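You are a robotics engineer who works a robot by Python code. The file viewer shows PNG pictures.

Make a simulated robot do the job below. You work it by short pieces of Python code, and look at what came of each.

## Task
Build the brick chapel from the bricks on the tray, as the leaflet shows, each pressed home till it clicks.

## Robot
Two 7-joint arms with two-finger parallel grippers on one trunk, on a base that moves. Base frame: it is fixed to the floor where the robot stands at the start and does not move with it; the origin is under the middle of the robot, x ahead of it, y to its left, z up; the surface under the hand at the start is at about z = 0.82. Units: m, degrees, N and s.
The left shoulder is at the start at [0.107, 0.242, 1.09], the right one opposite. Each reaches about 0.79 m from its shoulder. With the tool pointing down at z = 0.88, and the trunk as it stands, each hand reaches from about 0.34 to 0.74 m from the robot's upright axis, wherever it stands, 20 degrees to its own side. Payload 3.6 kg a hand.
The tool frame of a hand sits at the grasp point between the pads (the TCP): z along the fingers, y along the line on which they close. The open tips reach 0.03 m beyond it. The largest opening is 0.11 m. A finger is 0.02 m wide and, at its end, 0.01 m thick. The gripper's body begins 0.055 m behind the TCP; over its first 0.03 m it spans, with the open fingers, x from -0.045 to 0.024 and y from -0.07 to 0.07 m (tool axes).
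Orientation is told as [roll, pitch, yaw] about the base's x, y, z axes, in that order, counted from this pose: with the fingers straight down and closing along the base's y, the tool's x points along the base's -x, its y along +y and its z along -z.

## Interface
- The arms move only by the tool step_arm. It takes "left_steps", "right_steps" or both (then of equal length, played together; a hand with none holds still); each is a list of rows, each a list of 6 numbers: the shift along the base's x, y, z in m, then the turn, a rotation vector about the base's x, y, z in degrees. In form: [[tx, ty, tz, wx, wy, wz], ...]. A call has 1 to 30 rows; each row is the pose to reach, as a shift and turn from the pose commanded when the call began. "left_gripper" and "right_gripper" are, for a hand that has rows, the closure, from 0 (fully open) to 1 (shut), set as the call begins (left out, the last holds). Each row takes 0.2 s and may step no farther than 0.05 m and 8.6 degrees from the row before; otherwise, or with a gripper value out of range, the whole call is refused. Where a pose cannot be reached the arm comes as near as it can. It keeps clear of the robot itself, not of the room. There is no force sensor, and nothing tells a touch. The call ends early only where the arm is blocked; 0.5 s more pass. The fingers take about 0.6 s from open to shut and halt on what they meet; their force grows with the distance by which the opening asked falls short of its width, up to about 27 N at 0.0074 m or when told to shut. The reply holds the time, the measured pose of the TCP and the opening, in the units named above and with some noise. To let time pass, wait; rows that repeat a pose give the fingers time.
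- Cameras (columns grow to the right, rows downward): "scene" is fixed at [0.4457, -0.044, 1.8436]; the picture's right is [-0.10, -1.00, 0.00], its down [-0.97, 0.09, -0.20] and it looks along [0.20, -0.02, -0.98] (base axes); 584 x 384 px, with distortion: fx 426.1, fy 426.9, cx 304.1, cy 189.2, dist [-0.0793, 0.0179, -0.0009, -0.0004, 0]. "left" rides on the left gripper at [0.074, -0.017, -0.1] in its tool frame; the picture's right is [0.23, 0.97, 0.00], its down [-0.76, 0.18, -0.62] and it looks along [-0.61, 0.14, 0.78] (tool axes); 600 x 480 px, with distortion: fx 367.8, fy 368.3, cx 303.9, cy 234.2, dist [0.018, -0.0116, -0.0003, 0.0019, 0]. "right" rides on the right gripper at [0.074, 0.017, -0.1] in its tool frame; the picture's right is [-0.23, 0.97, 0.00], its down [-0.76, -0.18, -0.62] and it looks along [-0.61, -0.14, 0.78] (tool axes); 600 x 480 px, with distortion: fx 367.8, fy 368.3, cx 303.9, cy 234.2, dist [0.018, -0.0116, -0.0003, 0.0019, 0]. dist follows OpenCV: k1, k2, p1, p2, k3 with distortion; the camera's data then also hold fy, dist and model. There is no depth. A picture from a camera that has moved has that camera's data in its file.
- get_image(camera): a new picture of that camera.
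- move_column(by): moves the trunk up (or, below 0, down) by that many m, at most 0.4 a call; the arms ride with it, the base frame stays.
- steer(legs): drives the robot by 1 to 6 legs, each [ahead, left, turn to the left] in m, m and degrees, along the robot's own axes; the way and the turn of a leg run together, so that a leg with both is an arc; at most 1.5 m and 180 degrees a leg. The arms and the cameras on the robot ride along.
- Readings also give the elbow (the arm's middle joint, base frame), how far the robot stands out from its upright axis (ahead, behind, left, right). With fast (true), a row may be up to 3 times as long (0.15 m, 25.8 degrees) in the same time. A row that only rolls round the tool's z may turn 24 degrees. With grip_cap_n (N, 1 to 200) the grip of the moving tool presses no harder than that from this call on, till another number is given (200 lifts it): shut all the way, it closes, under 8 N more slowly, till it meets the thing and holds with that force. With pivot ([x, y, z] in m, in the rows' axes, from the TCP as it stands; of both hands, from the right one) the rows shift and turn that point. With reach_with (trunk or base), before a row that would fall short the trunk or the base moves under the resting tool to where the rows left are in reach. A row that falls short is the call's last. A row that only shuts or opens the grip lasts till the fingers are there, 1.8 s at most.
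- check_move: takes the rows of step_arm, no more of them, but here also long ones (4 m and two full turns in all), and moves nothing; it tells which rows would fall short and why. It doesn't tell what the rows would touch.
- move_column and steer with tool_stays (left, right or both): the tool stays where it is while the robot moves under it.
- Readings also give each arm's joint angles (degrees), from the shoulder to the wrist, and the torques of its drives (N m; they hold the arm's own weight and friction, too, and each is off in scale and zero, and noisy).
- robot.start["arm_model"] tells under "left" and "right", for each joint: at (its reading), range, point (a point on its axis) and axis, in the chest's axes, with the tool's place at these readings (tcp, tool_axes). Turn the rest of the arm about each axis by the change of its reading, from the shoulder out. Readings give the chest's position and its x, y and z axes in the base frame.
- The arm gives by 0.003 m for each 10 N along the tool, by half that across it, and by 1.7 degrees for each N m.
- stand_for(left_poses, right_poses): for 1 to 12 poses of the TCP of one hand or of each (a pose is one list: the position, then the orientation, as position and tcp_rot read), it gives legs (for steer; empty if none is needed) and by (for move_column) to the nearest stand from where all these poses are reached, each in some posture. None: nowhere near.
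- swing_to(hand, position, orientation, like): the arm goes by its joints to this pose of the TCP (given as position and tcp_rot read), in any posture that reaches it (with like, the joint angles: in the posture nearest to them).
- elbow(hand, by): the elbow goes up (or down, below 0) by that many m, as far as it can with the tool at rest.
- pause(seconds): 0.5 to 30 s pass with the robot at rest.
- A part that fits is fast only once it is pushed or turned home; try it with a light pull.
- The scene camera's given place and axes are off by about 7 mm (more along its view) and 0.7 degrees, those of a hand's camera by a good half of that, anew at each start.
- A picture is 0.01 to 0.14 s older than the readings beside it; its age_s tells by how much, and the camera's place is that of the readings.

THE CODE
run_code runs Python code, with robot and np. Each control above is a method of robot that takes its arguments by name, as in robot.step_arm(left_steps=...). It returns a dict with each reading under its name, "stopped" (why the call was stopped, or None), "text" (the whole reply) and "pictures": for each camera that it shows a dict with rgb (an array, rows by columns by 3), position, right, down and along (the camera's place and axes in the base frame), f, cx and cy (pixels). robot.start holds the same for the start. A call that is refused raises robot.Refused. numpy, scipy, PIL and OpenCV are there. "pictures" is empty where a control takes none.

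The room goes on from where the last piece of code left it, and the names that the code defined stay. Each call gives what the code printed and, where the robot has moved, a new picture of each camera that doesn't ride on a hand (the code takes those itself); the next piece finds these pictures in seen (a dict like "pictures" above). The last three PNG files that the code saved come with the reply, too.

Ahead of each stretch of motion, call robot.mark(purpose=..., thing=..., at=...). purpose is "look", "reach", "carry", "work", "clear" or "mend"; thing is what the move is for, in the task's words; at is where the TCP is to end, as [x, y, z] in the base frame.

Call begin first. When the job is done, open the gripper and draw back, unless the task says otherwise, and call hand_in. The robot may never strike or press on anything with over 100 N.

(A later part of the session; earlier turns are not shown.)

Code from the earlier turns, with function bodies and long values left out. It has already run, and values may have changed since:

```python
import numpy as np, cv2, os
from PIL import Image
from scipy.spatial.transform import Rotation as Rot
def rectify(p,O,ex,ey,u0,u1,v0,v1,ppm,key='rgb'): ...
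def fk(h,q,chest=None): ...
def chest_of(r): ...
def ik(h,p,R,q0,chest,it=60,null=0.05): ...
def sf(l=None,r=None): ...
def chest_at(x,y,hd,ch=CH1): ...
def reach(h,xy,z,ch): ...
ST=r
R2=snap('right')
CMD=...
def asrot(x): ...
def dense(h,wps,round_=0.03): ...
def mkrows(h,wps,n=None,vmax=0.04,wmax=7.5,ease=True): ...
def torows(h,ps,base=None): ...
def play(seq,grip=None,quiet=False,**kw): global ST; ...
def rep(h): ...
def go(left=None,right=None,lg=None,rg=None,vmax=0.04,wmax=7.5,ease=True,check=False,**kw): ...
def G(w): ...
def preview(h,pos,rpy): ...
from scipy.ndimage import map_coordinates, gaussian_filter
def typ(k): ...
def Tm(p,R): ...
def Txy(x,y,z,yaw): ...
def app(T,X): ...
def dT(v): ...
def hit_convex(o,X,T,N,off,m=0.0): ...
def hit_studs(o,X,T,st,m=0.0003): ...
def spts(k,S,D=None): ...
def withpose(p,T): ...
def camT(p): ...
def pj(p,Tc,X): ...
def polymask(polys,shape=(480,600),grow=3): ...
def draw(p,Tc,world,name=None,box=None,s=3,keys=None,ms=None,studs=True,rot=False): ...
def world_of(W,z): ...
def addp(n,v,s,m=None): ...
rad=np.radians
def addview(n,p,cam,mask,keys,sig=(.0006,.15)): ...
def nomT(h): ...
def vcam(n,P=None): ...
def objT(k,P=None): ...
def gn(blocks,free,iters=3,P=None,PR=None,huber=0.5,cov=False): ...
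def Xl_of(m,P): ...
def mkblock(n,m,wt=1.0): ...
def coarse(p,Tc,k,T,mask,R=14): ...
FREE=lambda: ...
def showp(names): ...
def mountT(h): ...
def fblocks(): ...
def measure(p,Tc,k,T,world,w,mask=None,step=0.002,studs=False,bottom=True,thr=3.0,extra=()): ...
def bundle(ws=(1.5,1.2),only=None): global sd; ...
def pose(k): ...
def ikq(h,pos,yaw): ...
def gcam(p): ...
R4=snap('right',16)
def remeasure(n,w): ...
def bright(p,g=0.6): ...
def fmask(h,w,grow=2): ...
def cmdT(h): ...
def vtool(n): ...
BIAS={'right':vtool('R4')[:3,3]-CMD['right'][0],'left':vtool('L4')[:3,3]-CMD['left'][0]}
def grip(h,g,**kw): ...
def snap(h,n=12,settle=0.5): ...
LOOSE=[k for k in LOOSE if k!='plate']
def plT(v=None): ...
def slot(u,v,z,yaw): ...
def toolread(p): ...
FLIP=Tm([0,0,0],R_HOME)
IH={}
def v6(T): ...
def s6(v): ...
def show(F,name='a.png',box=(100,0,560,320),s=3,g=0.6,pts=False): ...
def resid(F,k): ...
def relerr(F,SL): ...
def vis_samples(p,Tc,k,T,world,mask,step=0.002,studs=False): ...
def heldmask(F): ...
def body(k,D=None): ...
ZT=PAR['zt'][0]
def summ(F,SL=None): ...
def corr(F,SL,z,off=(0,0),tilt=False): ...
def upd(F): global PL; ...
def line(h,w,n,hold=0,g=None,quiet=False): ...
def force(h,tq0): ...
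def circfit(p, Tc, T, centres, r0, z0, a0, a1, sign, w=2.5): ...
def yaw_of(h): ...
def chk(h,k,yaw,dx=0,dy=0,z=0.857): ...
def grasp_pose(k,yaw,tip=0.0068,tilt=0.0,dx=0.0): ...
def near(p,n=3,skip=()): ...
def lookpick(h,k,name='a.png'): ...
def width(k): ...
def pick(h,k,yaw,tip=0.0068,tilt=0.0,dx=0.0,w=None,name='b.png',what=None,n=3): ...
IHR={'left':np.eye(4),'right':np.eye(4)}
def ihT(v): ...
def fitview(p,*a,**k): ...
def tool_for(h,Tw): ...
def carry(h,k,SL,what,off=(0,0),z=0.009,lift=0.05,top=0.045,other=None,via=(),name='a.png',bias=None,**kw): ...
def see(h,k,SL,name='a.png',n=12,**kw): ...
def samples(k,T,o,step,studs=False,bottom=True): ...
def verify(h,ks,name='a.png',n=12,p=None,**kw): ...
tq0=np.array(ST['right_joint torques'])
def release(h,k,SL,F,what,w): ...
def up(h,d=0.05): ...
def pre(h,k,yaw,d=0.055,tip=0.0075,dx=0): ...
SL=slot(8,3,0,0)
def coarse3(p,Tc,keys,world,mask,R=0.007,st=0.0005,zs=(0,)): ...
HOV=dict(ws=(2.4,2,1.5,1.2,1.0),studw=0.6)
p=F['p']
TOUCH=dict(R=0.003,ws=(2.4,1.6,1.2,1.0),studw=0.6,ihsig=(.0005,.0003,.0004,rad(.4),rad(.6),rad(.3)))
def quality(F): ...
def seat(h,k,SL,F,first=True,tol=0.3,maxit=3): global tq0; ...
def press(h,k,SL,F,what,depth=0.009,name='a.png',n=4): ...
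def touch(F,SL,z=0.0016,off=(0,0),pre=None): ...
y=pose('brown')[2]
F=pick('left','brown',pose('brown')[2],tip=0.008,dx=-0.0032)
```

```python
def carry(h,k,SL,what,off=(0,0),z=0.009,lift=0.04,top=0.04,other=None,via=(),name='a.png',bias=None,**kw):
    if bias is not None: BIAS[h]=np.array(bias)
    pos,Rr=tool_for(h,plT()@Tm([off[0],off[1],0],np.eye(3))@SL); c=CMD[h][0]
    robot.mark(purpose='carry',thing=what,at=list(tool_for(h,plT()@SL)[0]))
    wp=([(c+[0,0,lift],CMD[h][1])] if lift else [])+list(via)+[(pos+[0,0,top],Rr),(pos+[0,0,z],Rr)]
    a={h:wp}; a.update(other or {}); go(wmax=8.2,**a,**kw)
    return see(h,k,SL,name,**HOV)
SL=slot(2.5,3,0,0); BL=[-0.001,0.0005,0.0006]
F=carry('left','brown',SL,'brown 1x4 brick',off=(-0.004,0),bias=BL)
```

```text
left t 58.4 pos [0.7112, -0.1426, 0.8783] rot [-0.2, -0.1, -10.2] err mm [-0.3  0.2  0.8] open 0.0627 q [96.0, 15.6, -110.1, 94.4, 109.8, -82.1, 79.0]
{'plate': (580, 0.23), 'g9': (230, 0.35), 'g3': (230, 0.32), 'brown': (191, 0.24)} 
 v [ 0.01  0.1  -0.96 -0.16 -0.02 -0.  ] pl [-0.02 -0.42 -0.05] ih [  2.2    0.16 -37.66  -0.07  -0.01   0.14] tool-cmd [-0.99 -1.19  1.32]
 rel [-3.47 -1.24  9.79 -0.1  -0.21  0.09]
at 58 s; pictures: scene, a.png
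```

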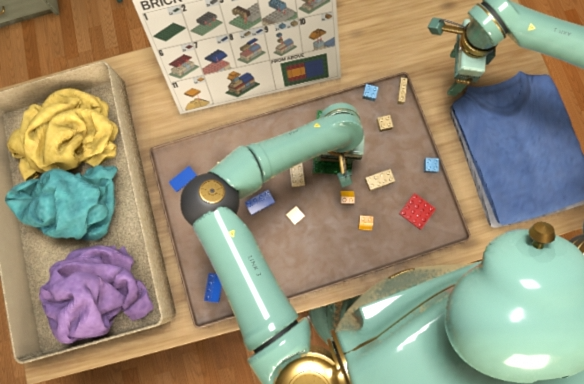

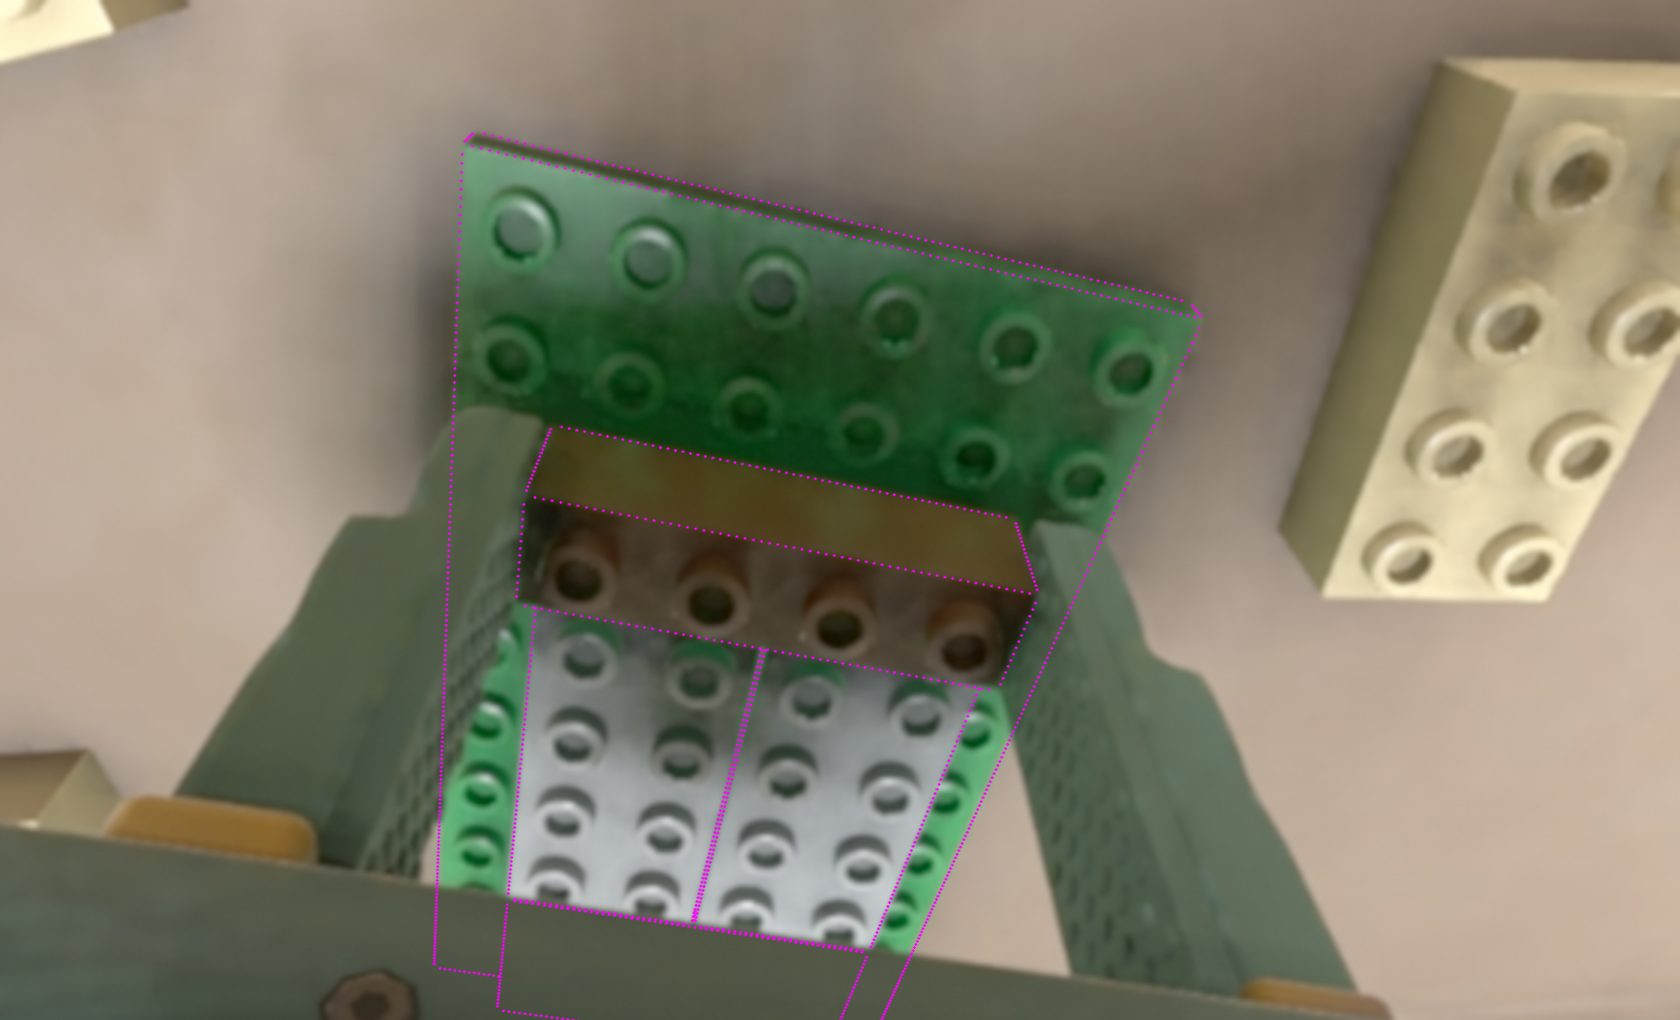

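```python
F=seat('left','brown',SL,F)
F=press('left','brown',SL,F,'brown 1x4 brick',depth=0.008)
```

```text
{'plate': (545, 0.2), 'g9': (197, 0.39), 'g3': (199, 0.3), 'brown': (187, 0.21)} 
 v [ 0.33 -0.02 -0.32 -0.14  0.03  0.  ] pl [ 1.3  -0.16  0.06] ih [  2.21   0.18 -37.63  -0.03  -0.08   0.11] tool-cmd [-0.37 -0.92  3.25]
 rel [-0.77  0.35  3.56 -0.07 -0.22  0.02]
{'plate': (547, 0.2), 'g9': (197, 0.4), 'g3': (197, 0.31), 'brown': (188, 0.22)} 
 v [ 0.06 -0.02 -0.31 -0.16 -0.06  0.  ] pl [ 0.25  0.03 -0.  ] ih [  2.2    0.21 -37.63  -0.    -0.08   0.11] tool-cmd [-1.07 -0.28  3.46]
 rel [-0.68  0.34  3.58 -0.02 -0.32  0.03]
force [ 3.  -2.3 -8.7]
{'plate': (539, 0.2), 'g9': (192, 0.36), 'g3': (199, 0.32), 'brown': (183, 0.22)} 
 v [-0.18 -0.14 -1.24 -0.16 -0.11  0.  ] pl [-0.62  0.66 -0.07] ih [  2.21   0.23 -37.63   0.02  -0.11   0.12] tool-cmd [-1.33  0.5   2.55]
 rel [ 0.52  0.08  2.45  0.11 -0.2   0.08]
force [ 4.6 -3.  -7.2]
{'plate': (537, 0.2), 'g9': (191, 0.34), 'g3': (198, 0.31), 'brown': (181, 0.22)} 
 v [-0.04 -0.03 -1.23 -0.15 -0.08  0.  ] pl [-0.14  0.16  0.01] ih [  2.23   0.24 -37.64   0.04  -0.13   0.14] tool-cmd [-0.71  0.61  2.75]
 rel [ 0.54  0.08  2.44  0.13 -0.19  0.07]
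force [ 0.1 -1.6 -3.5]
Traceback (most recent call last):
  File "code63", line 2, in <module>
    F=seat('left','brown',SL,F)
  File "code60", line 20, in seat
    show(F,'a.png',box=(40,0,600,340),pts=True); raise RuntimeError('not engaged')
                                                 ^^^^^^^^^^^^^^^^^^^^^^^^^^^^^^^^^
RuntimeError: not engaged
at 61 s; pictures: scene, a.png
```

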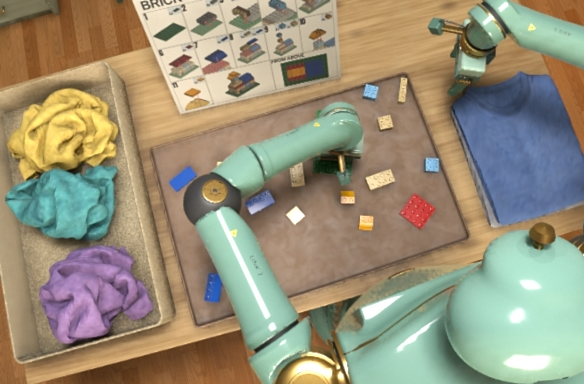

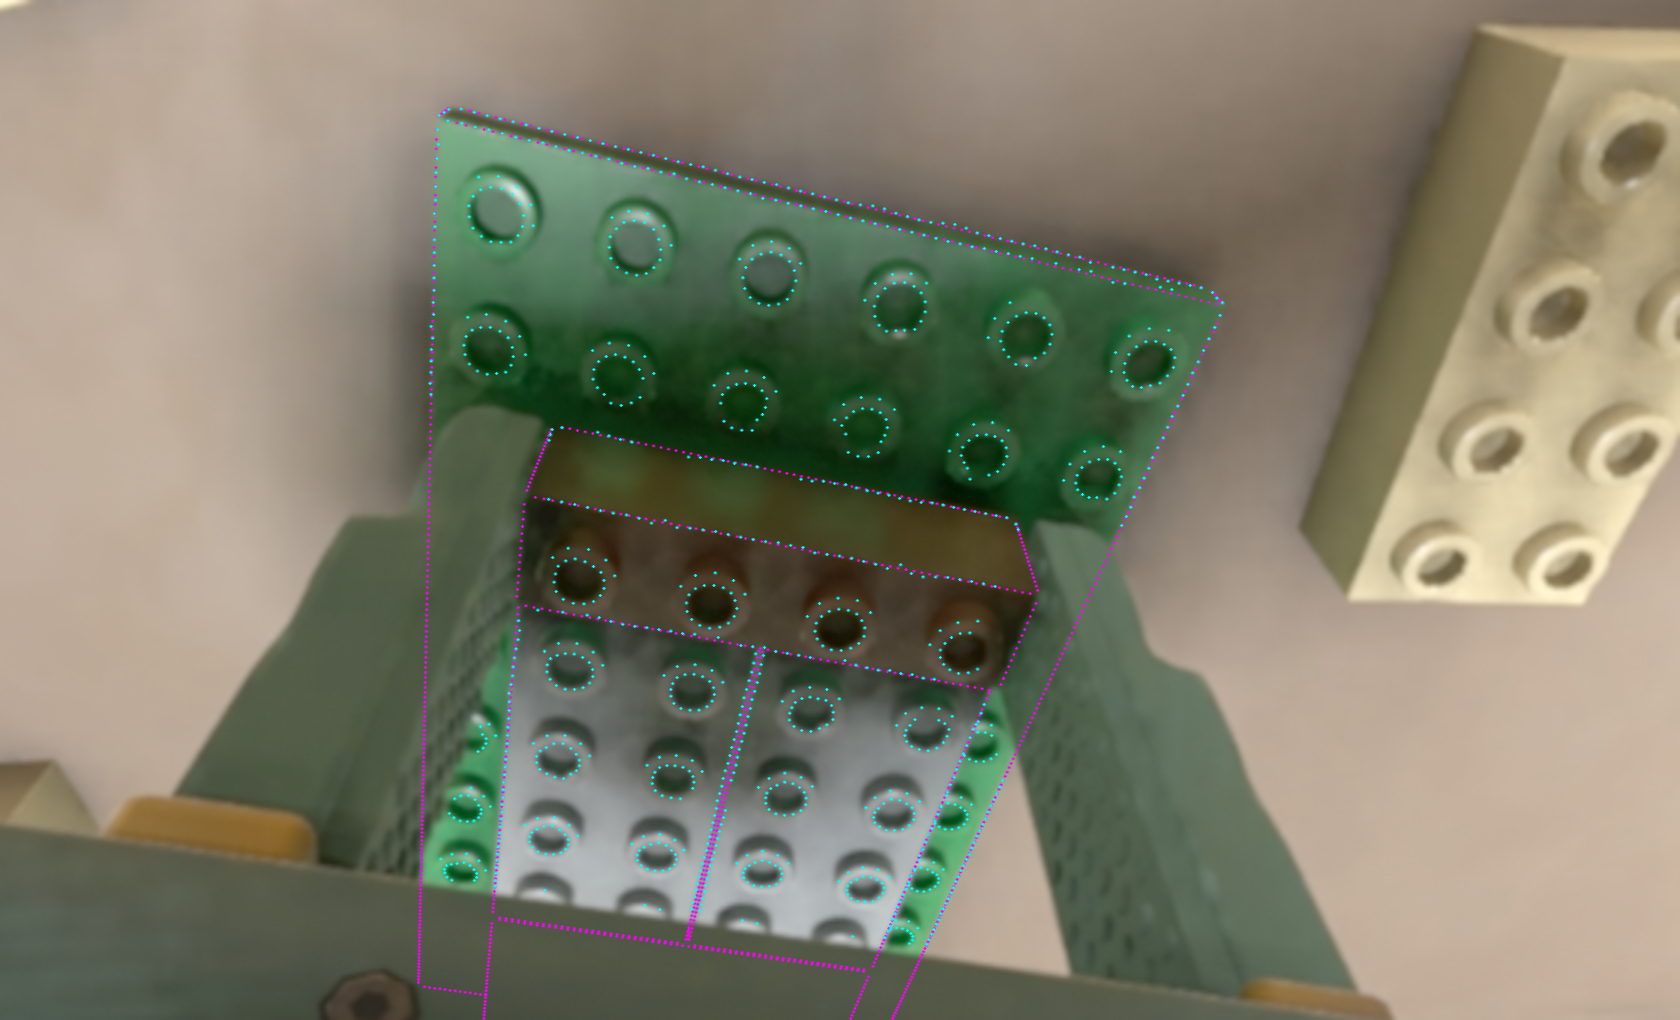

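```python
def seat(h,k,SL,F,first=True,tol=0.28,maxit=3):
    global tq0
    if first:
        tq0=np.array(ST[h+'_joint torques']); upd(F); touch(F,SL); F=see(h,k,SL,None,**TOUCH)
    zprev=None
    for it in range(maxit+1):
        r=relerr(F,SL); e=np.abs(r[:2]).max()
        if quality(F)>0.42: show(F,'a.png',box=(40,0,600,340),pts=True); raise RuntimeError('poor fit')
        if (r[2]<3.2 and e<0.75) or (r[2]<3.6 and e<0.4) or (r[2]<4.3 and e<tol and abs(r[5])<0.6): return F
        if it==maxit: break
        if r[2]>4.4:
            if r[2]>4.9: play({h:[corr(F,SL,0.0044),corr(F,SL,0.0025)]},quiet=True)
            else: play({h:[corr(F,SL,r[2]/1000),corr(F,SL,0.0025)]},quiet=True)
        else:
            give=F['tool'][2,3]-F['p']['cmd'][2,3]
            play({h:[corr(F,SL,r[2]/1000+np.clip(give-0.0022,-0.0005,0.0015),off=-0.6*r[:2]/1000)]},quiet=True)
        F=see(h,k,SL,None,**TOUCH); print('force',force(h,tq0))
    show(F,'a.png',box=(40,0,600,340),pts=True); raise RuntimeError('not engaged')
F=see('left','brown',SL,None,**TOUCH)
F=press('left','brown',SL,F,'brown 1x4 brick',depth=0.008)
```

```text
{'plate': (537, 0.19), 'g9': (191, 0.33), 'g3': (198, 0.32), 'brown': (181, 0.24)} 
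 v [-0.01 -0.01 -1.23 -0.15 -0.08  0.  ] pl [-0.03  0.03 -0.  ] ih [  2.24   0.24 -37.65   0.05  -0.15   0.15] tool-cmd [-0.74  0.64  2.75]
 rel [ 0.55  0.09  2.43  0.14 -0.21  0.09]
{'plate': (521, 0.22), 'g9': (204, 0.38), 'g3': (212, 0.33), 'brown': (177, 0.26)} 
 v [-0.13 -0.09 -0.42 -0.19 -0.1   0.01] pl [-0.46  0.44  0.09] ih [  2.31   0.22 -37.17   0.07  -0.79   0.19] tool-cmd [-1.28  1.01  8.34]
 rel [ 0.63  0.04 -0.18  0.13 -0.97  0.11]
force [  0.3  -3.  -18.1] open 0.0627
at 62 s; pictures: scene, a.png
```

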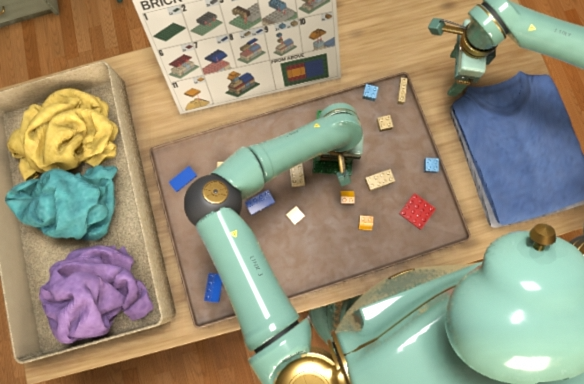

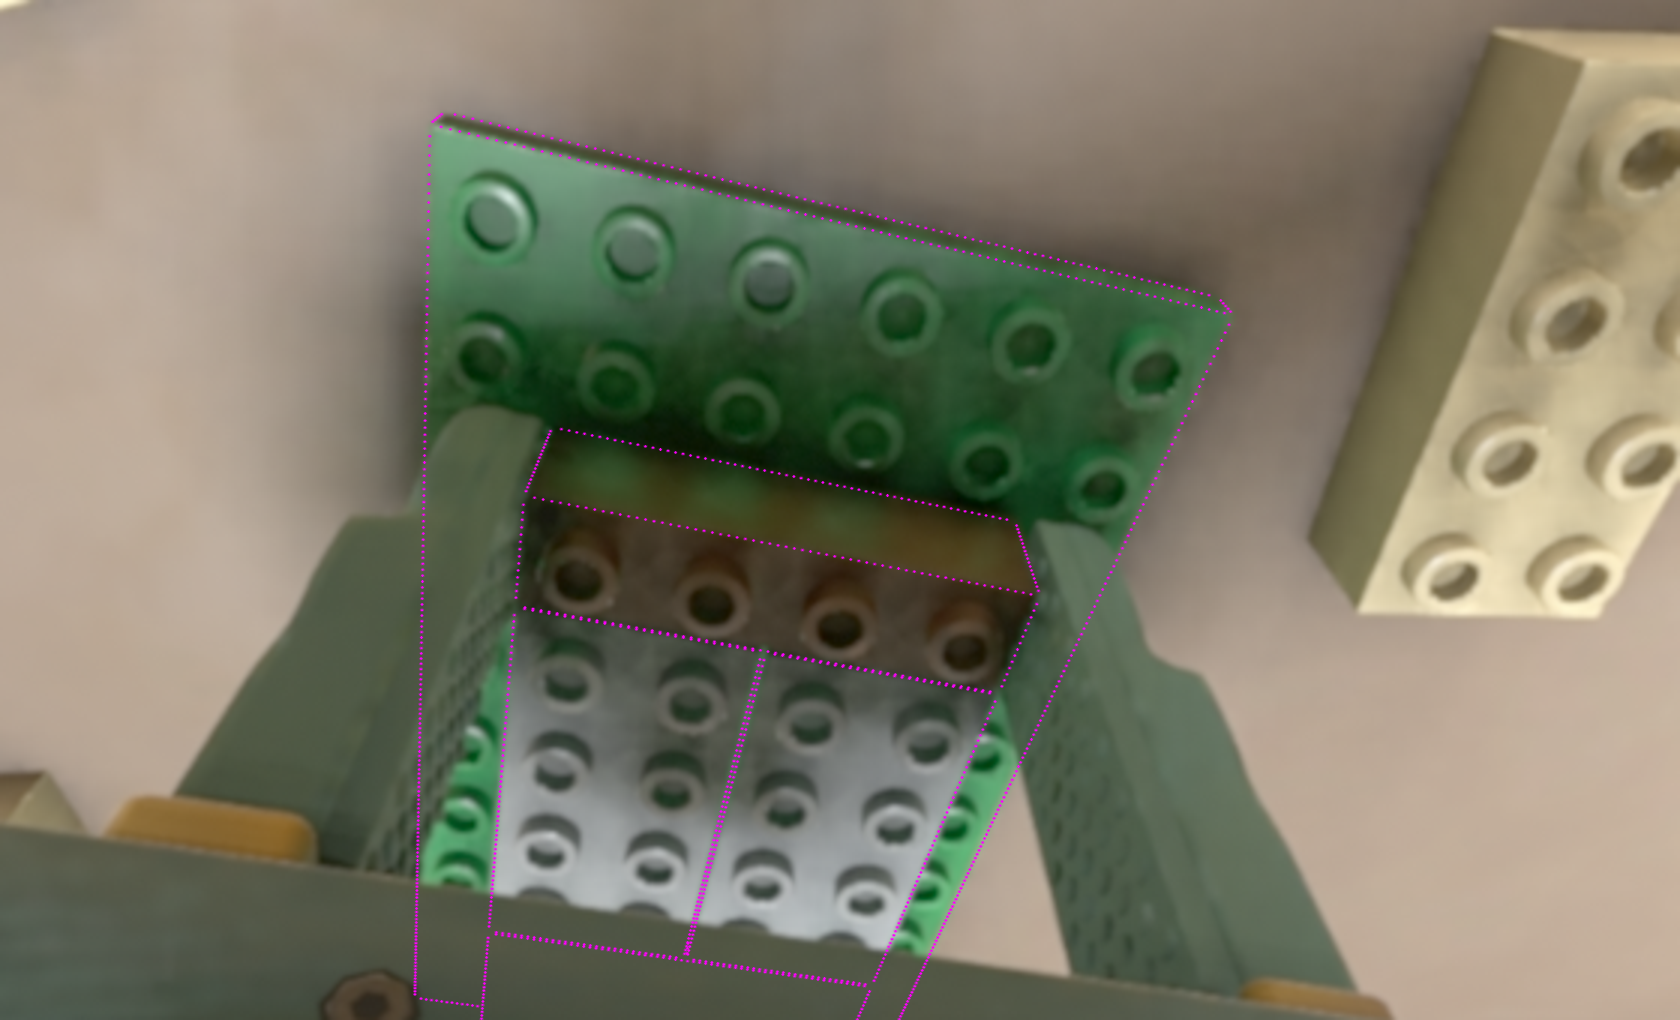

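```python
release('left','brown',SL,F,'brown 1x4 brick',0.078)
F=verify('left',['brown'],None,R=0.003,ws=(2.4,1.6,1.2,1.0))
y=pose('arch')[2]-180
robot.mark(purpose='reach',thing='tan arch',at=list(grasp_pose('arch',y)[0]))
go(left=[up('left',0.045),([0.69,0.085,0.97],-76)],right=[pre('right','arch',y,dx=-0.003,d=0.05)],rg=G(0.076))
F=lookpick('right','arch',None); show(F,'a.png',box=(40,0,600,340),s=3)
```

```text
{'plate': (624, 0.2), 'g9': (208, 0.39), 'g3': (214, 0.27), 'brown': (231, 0.31)} 
 v [ 0.15  0.26 -0.64 -0.11 -0.04 -0.01] pl [ 0.4  -1.13 -0.1 ]  tool-cmd [-0.38 -0.03  1.01]
  seat brown [ 0.47 -0.15  0.77 -0.05 -2.02  0.05] +- [0.3  0.2  0.38 0.67 0.69 0.45]
left t 65.5 pos [0.6892, 0.0859, 0.9717] rot [-0.2, -0.2, -76.2] err mm [-0.8  0.9  1.7] open 0.0774 q [99.0, 52.0, -96.7, 102.7, 120.7, -101.2, -8.2]
right t 65.5 pos [0.8734, -0.3332, 0.91] rot [-0.2, -0.2, -104.4] err mm [-0.5  0.1 -2.2] open 0.0755 q [94.3, 29.7, -100.9, 76.6, -117.5, 92.0, -41.8]
arch {'arch': (196, 0.16), 't22': (199, 0.12), 'b3': (137, 0.16), 'b2': (23, 0.06)} shift [-0.01  0.18  0.08] tool-cmd [ 0.59 -0.89  0.23]
at 65 s; pictures: scene, a.png
```

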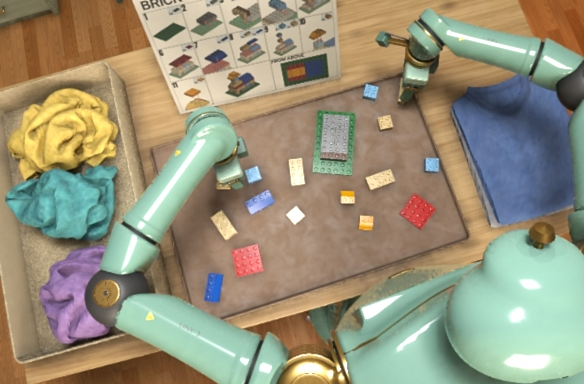

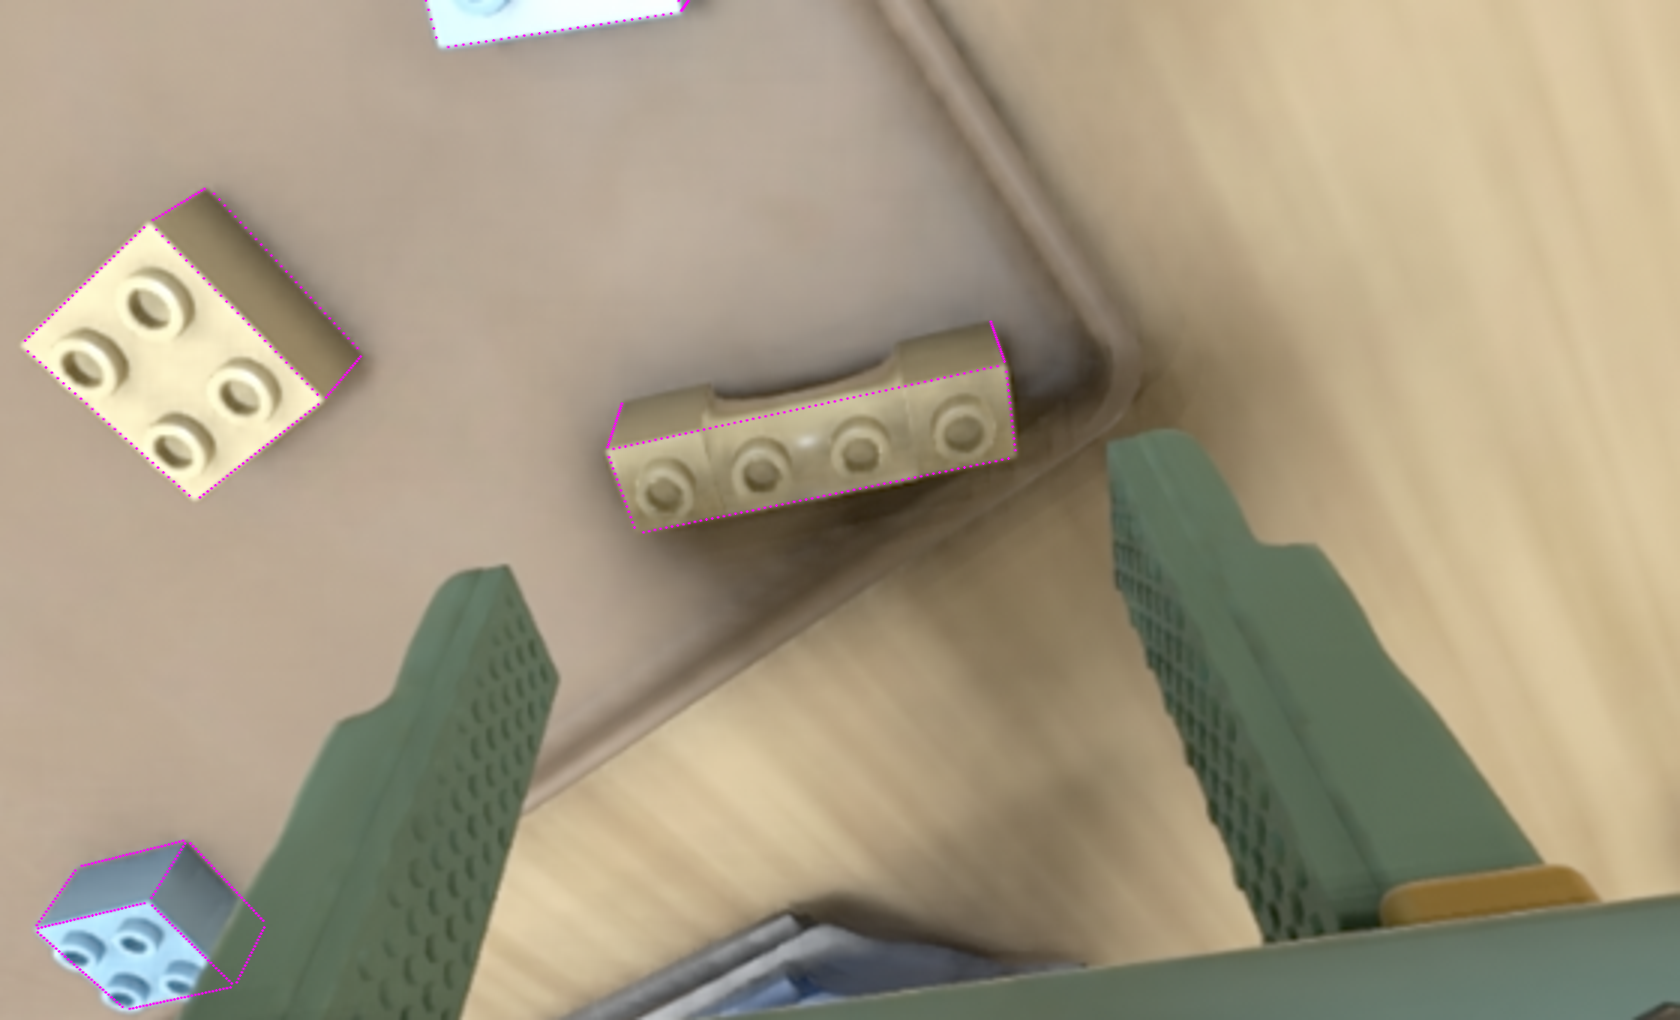

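```python
Fa=F
def prof(p,Tc,z,ys=(-0.30,-0.335)):
    # profile across the far rim at height z
    d=np.array([np.cos(rad(12.4)),np.sin(rad(12.4)),0]); t=np.array([-d[1],d[0],0]); s=np.arange(-0.025,0.025,0.0002); o=np.array([0.915,-0.315,z])
    out=0
    for a in np.linspace(-0.008,0.008,9):
        uv=pj(p,Tc,o+a*t+s[:,None]*d); out=out+map_coordinates(p['f32'].mean(2),[uv[:,1],uv[:,0]],order=1)/9
    return s,out
rows=[]
for z in (0.002,0.004,0.006,0.008,0.010,0.012):
    ims=[rectify(withpose(bright(p_),T_),np.array([0.86,-0.37,ZT+z]),np.array([1.,0,0]),np.array([0,1.,0]),0.02,0.085,0,0.09,4000) for p_,T_ in ((Fa['p'],Fa['Tc']),(R2,vcam('R2')),(R4,vcam('R4')))]
    for im in ims: im[:,::40]=im[:,::40]*0.6+np.array([100,0,0]); im[::40]=im[::40]*0.6+np.array([100,0,0])
    rows.append(np.vstack(ims))
Image.fromarray(np.hstack(rows)).save('a.png')
g=pose('arch'); print(g, g[:2]+0.038*np.array([np.sin(rad(g[2])),-np.cos(rad(g[2]))]), g[:2]+0.048*np.array([np.sin(rad(g[2])),-np.cos(rad(g[2]))]))
```

```text
[ 0.8731 -0.336  75.8327] [ 0.91   -0.3453] [ 0.9197 -0.3478]
at 65 s; pictures: a.png
```

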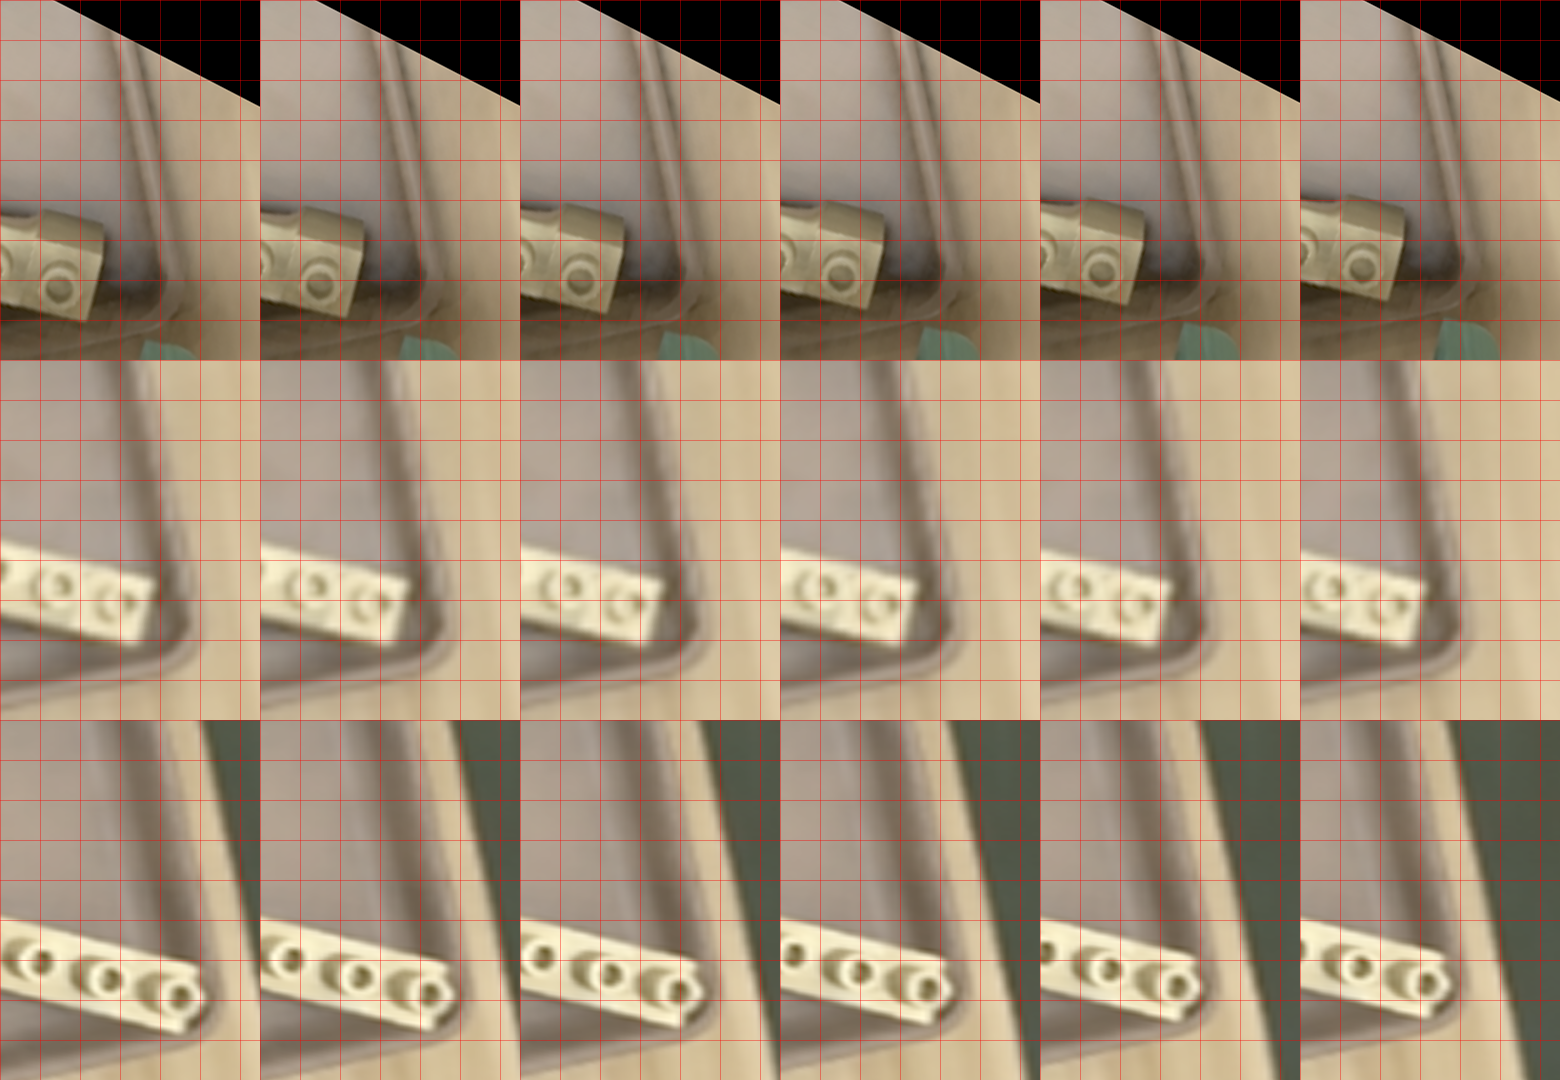

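```python
def pick(h,k,yaw,tip=0.008,tilt=0.0,dx=0.0,dy=0.0,w=None,name='b.png',opening=None,fix=False):
    pos,Rr=grasp_pose(k,yaw,tip,tilt,dx); w=w or width(k); pos=pos+Rr.apply([0,dy,0])
    go(**{h:[(pos-BIAS[h],Rr)],h[0]+'g':None if opening is None else G(opening)},vmax=0.025,quiet=True)
    for it in range(2):
        p=snap(h,8); F=fitview(p,None,struct=False,loose=[k]+near(p,2,[k]),ws=(2.4,1.6,1.2,1.0),studw=0.6)
        U=F['tool']@FLIP; rel=np.linalg.inv(U)@F['Wd'][k]; nom=np.linalg.inv(Tm(pos,Rr))@objT(k); d=rel[:3,3]-nom[:3,3]
        print('before closing',F['res'],'in hand',v6(rel),'nominal',v6(nom))
        if np.linalg.norm(d)>0.0035 or F['res'][k][1]>0.45:
            show(F,name,box=(40,0,600,340),s=2); raise RuntimeError('look first')
        if it==0 and fix and (abs(d[2])>fix or abs(d[0])>2*fix): line(h,(CMD[h][0]+Rr.apply(d*[1,0,1]),Rr),1,quiet=True)
        else: break
    return close(h,k,w,rel,nom,tilt,name)
def close(h,k,w,rel,nom,tilt=0.0,name='b.png'):
    grip(h,G(max(0,w-0.0125)))
    if abs(ST[h+'_opening']-w)>0.004: raise RuntimeError('bad grip')
    rv=Rot.from_matrix(nom[:3,:3]).as_euler('xyz'); q=np.round(rv[2]/(np.pi/2))*np.pi/2
    IHR[h]=Tm([0,0,0],Rot.from_euler('y',-tilt,degrees=True)*Rot.from_euler('z',q))
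    IH[h]=np.r_[rel[0,3],0,rel[2,3],0,0,0]; LOOSE.remove(k)
    p=snap(h); F=fitview(p,k,struct=False,loose=near(p,2),ws=(2.4,1.6,1.2,1.0),studw=0.6,ihsig=(.001,.0003,.0006,rad(.3),rad(.5),rad(.3))); IH[h]=F['P']['ih'].copy()
    print('held',F['res'],s6(IH[h]),'over tray %.2f'%((F['Wd'][k][2,3]-ZT)*1000))
    if name: show(F,name,box=(40,0,600,340),s=2)
    return F
F=pick('right','arch',pose('arch')[2]-180,tip=0.0118,dx=-0.003,dy=-0.001,opening=0.070)
```

```text
before closing {'arch': (162, 0.25), 't22': (180, 0.13), 'b2': (56, 0.12)} in hand [   3.59    1.96  -41.96   -0.19   -0.24 -179.9 ] nominal [  3.    1.  -41.5   0.    0.  180. ]
right t 67.7 pos [0.8705, -0.3321, 0.8688] rot [-0.2, -0.2, -104.4] err mm [-1.8 -0.1  2.5] open 0.0627 q [89.3, 28.1, -101.2, 73.5, -118.6, 87.3, -40.5]
held {'t22': (181, 0.11), 'b2': (54, 0.12), 'arch': (130, 0.23)} [  3.74  -0.11 -41.76  -0.01   0.23   0.03] over tray 1.32
at 68 s; pictures: scene, b.png
```

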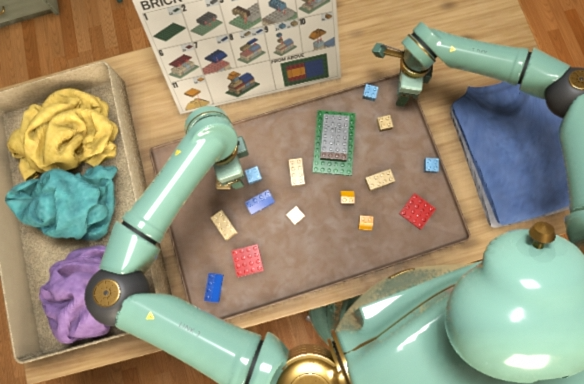

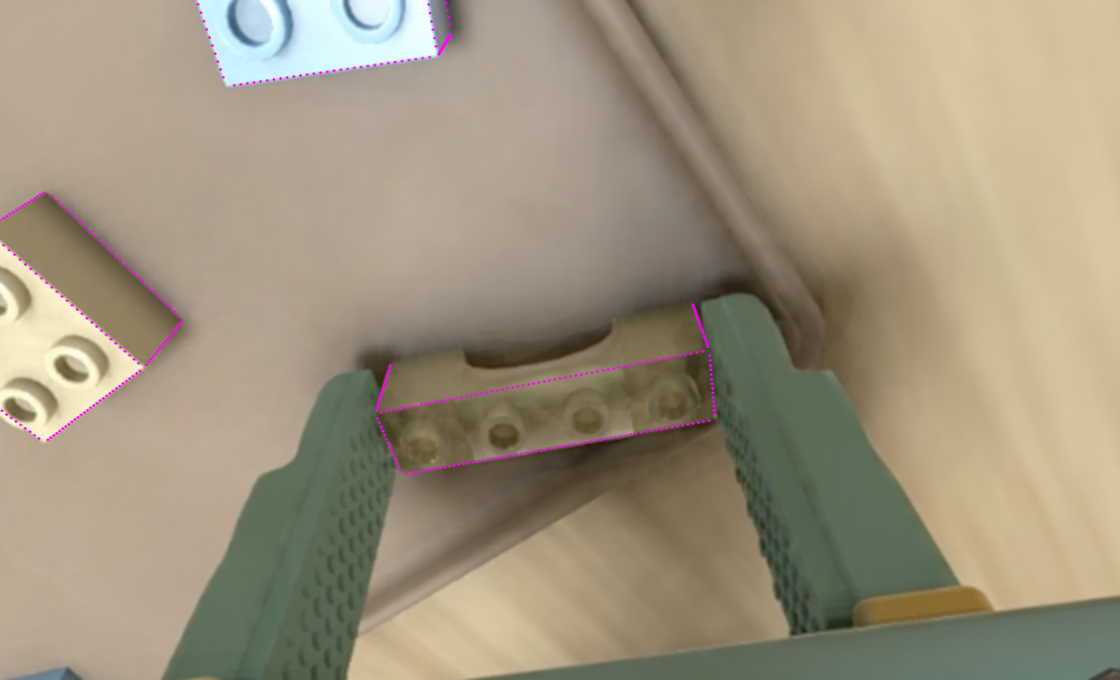

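```python
def samples(k,T,o,step,studs=False,bottom=True):
    B=body(k); ol=app(np.linalg.inv(T),o[None])[0]; fr=B['N']@ol-B['off']; out=[]
    for i,j,f1,f2 in B['E']:
        if fr[f1]<=0 and fr[f2]<=0: continue
        isb=B['V'][i,2]==0 and B['V'][j,2]==0
        if isb and not bottom: continue
        L=np.linalg.norm(B['V'][i]-B['V'][j]); n=int((L-0.002)/step)
        if n<1 or L<0.005: continue
        for t in np.linspace(0.0012/L,1-0.0012/L,n+1):
            if isb and B['kind']=='a' and L>0.05 and 0.22<t<0.78: continue
            out.append((0,i,j,t))
    if studs:
        for si,s in enumerate(B['st']):
            a0=np.arctan2(ol[1]-s[1],ol[0]-s[0])
            for da in np.radians([-60,-30,0,30,60]): out.append((1,si,0,a0+da))
            for da in np.radians(np.arange(0,360,22.5)): out.append((2,si,0,a0+da))
    return np.array(out,float).reshape(-1,4)
def slot_h(h,u,v,z,hy): return slot(u,v,z,hy+np.degrees(np.arctan2(IHR[h][1,0],IHR[h][0,0])).round())
SL=slot_h('right',1.5,3,0,0); BRt=[-0.0003,-0.0006,0.0008]
F=carry('right','arch',SL,'tan arch',off=(-0.004,0),bias=BRt,lift=0.045,top=0.045)
F2=fitview(F['p'],'arch',free6=['brown'],**HOV); print(s6(F2['P']['fbrown']),s6(F2['sd']['fbrown'])); resid(F,'brown'); resid(F,'arch')
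```

```text
right t 71.1 pos [0.6931, -0.1383, 0.8827] rot [0.0, 0.3, -10.6] err mm [-1.   0.4  1.3] open 0.0627 q [95.2, 1.4, -108.1, 85.1, -116.0, 85.1, -95.7]
{'plate': (437, 0.22), 'g9': (215, 0.21), 'g3': (209, 0.26), 'brown': (128, 0.38), 'arch': (160, 0.2)} 
 v [ 0.12 -0.26  0.19 -0.01 -0.02  0.02] pl [0.66 0.95 0.17] ih [  3.76  -0.12 -41.79   0.     0.33   0.03] tool-cmd [0.28 0.49 1.08]
 rel [ 4.13 -0.21  9.25  0.09 -0.39 -0.48]
[ 1.22  0.06 -0.24  0.52 -2.25  0.44] [0.54 0.31 0.53 0.92 0.94 0.75]
brown 
   [  0 -32  19] n8 +0.28[ 0.9 -0.4]
   [ 8  0 19] n28 +0.84[0.2 1. ]
   [ 0 32 19] n8 -0.32[ 1.  -0.1]
   stud1 n20 du,dv=[-0.03  0.  ]
   stud2 n64 du,dv=[-0.05  0.02]
arch 
   [  8 -32  10] n1 -0.11[-0.9  0.3]
   [8 0 0] n18 -0.04[-0.2 -1. ]
   [ 8  0 19] n26 +0.03[-0.2 -1. ]
   [-8  0 19] n31 +0.10[-0.2 -1. ]
   [ 8 32 10] n5 +0.05[-1.  -0.3]
   stud1 n18 du,dv=[-0.05 -0.4 ]
   stud2 n61 du,dv=[0.02 0.14]
at 71 s; pictures: scene, a.png
```

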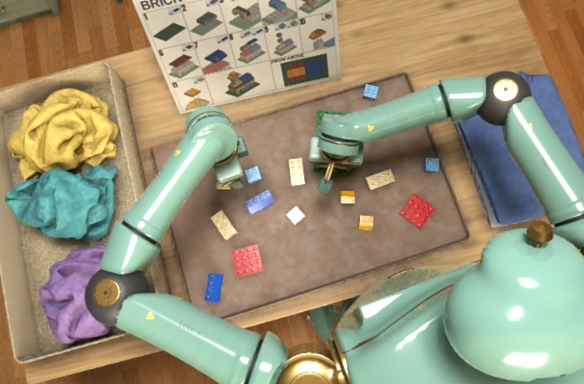

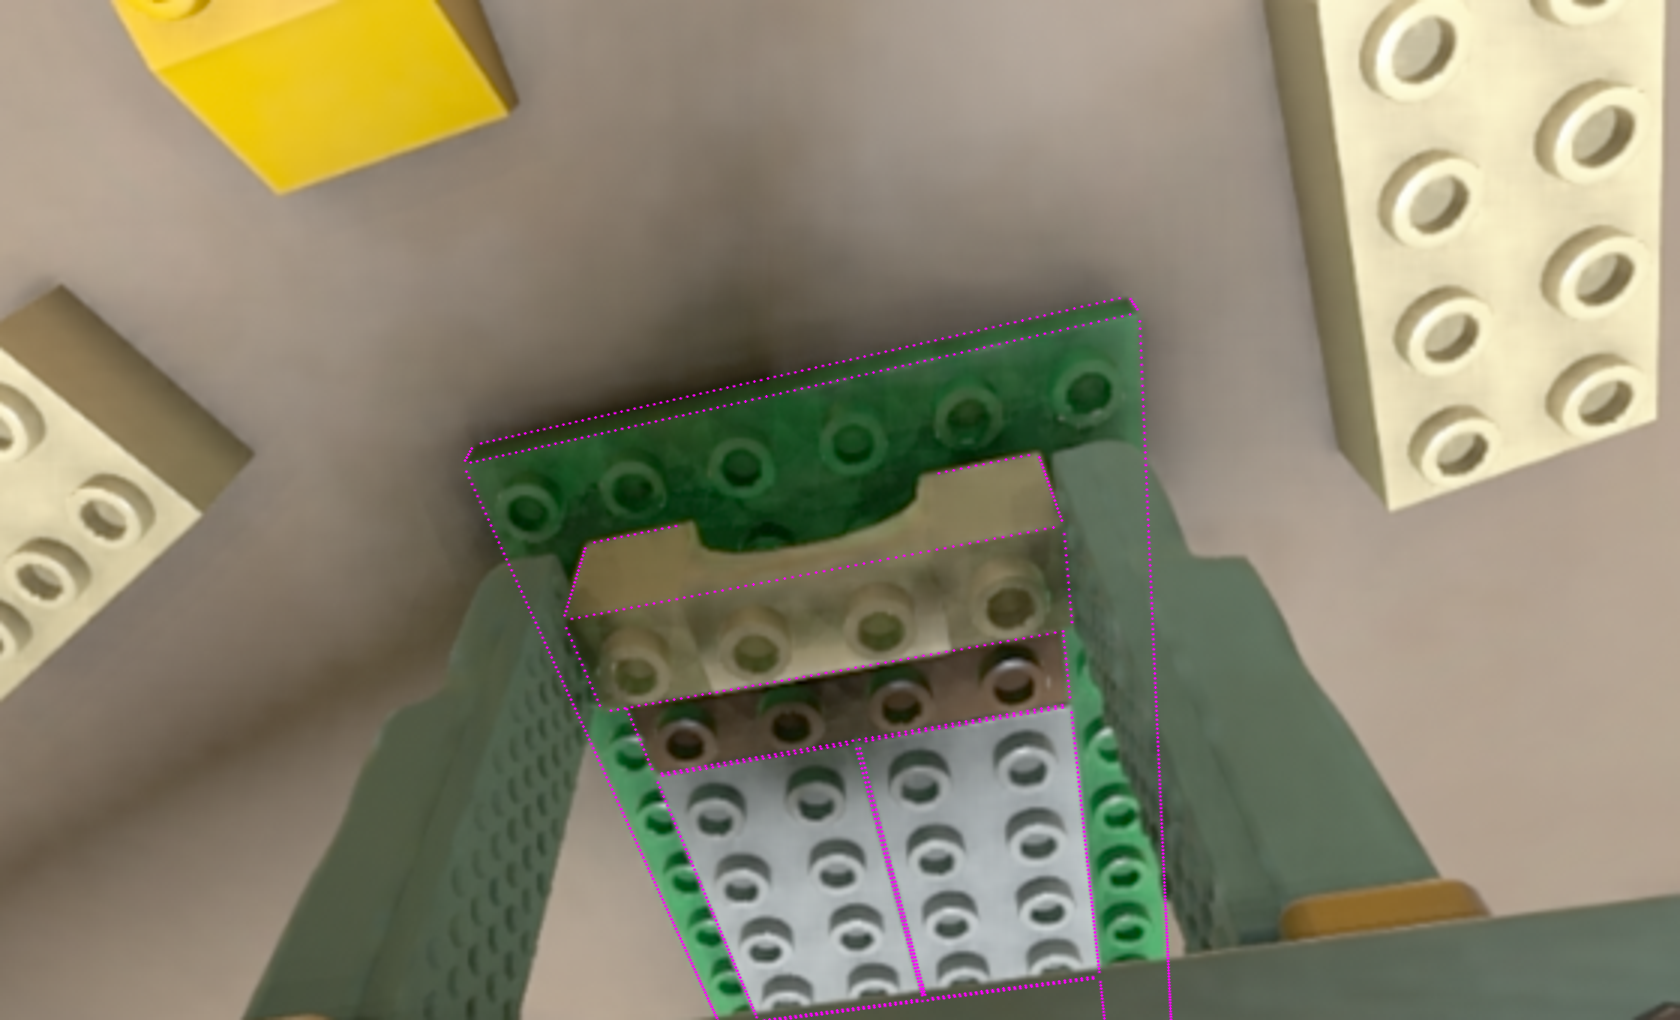

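```python
from scipy.spatial import cKDTree
_measure=measure
def measure(p,Tc,k,T,world,w,mask=None,step=0.002,studs=False,bottom=True,thr=3.0,extra=()):
    m=_measure(p,Tc,k,T,world,w,mask,step,studs,bottom,thr,extra)
    if m is None: return m
    # drop straight-edge samples that lie on a seam with a neighbour
    X=app(T,m['Xl']); keep=np.ones(len(X),bool); line_=m['S'][:,0]==0
    for k2,T2 in world.items():
        if k2==k or k2=='plate' or k=='plate' or np.linalg.norm(T2[:3,3]-T[:3,3])>0.1: continue
        B=body(k2); Xl=app(np.linalg.inv(T2),X); dist=np.max(Xl@B['N'].T-B['off'],1)
        top=abs(Xl[:,2]-B['H'])<0.0012; side=(abs(Xl[:,2]-B['H']/2)<B['H']/2-0.001)&(np.abs(m['Xl'][:,2]-body(k)['H']/2)<body(k)['H']/2-0.0005)&(np.sum(Xl@B['N'].T-B['off']>-0.001,1)>=2)
        keep&=~(line_&(dist<0.0012)&((top&(m['Xl'][:,2]>0.001))|side))
    if keep.sum()<3: return None
    return {a:(b[keep] if isinstance(b,np.ndarray) else b) for a,b in m.items()}
F=fitview(F['p'],'arch',**HOV); summ(F,SL)
F2=fitview(F['p'],'arch',free6=['brown'],**HOV); print(s6(F2['P']['fbrown']),s6(F2['sd']['fbrown']))
F=seat('right','arch',SL,F)
F=press('right','arch',SL,F,'tan arch',depth=0.0065)
```

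```text
{'plate': (436, 0.22), 'g9': (162, 0.13), 'g3': (159, 0.21), 'brown': (100, 0.3), 'arch': (160, 0.2)} 
 v [ 0.02 -0.06  0.13 -0.01  0.02  0.  ] pl [0.11 0.21 0.02] ih [  3.76  -0.12 -41.82   0.01   0.37   0.04] tool-cmd [0.41 0.68 1.15]
 rel [ 4.12 -0.21  9.29  0.07 -0.47 -0.47]
[ 0.61  0.01 -0.31  0.38 -0.73  0.39] [1.01 0.32 0.53 0.98 2.31 0.84]
{'plate': (428, 0.22), 'g9': (159, 0.17), 'g3': (155, 0.2), 'brown': (98, 0.39), 'arch': (162, 0.2)} 
 v [-0.05  0.35  0.77 -0.07 -0.02 -0.01] pl [-0.43 -1.35  0.04] ih [  3.8   -0.12 -41.87   0.01   0.37   0.05] tool-cmd [ 0.35 -0.89  2.35]
 rel [-0.39  0.11  2.74  0.07 -0.54 -0.05]
{'plate': (403, 0.22), 'g9': (148, 0.19), 'g3': (144, 0.24), 'brown': (98, 0.32), 'arch': (131, 0.14)} 
 v [ 0.1  -0.04  0.   -0.05  0.03  0.  ] pl [ 0.41  0.1  -0.  ] ih [  3.79  -0.11 -41.66  -0.02   0.12   0.05] tool-cmd [ 0.76 -0.7   7.01]
 rel [-0.44  0.06 -0.27  0.16 -0.2  -0.07]
force [  1.5   5.5 -17.7] open 0.0627
at 73 s; pictures: scene, a.png
```

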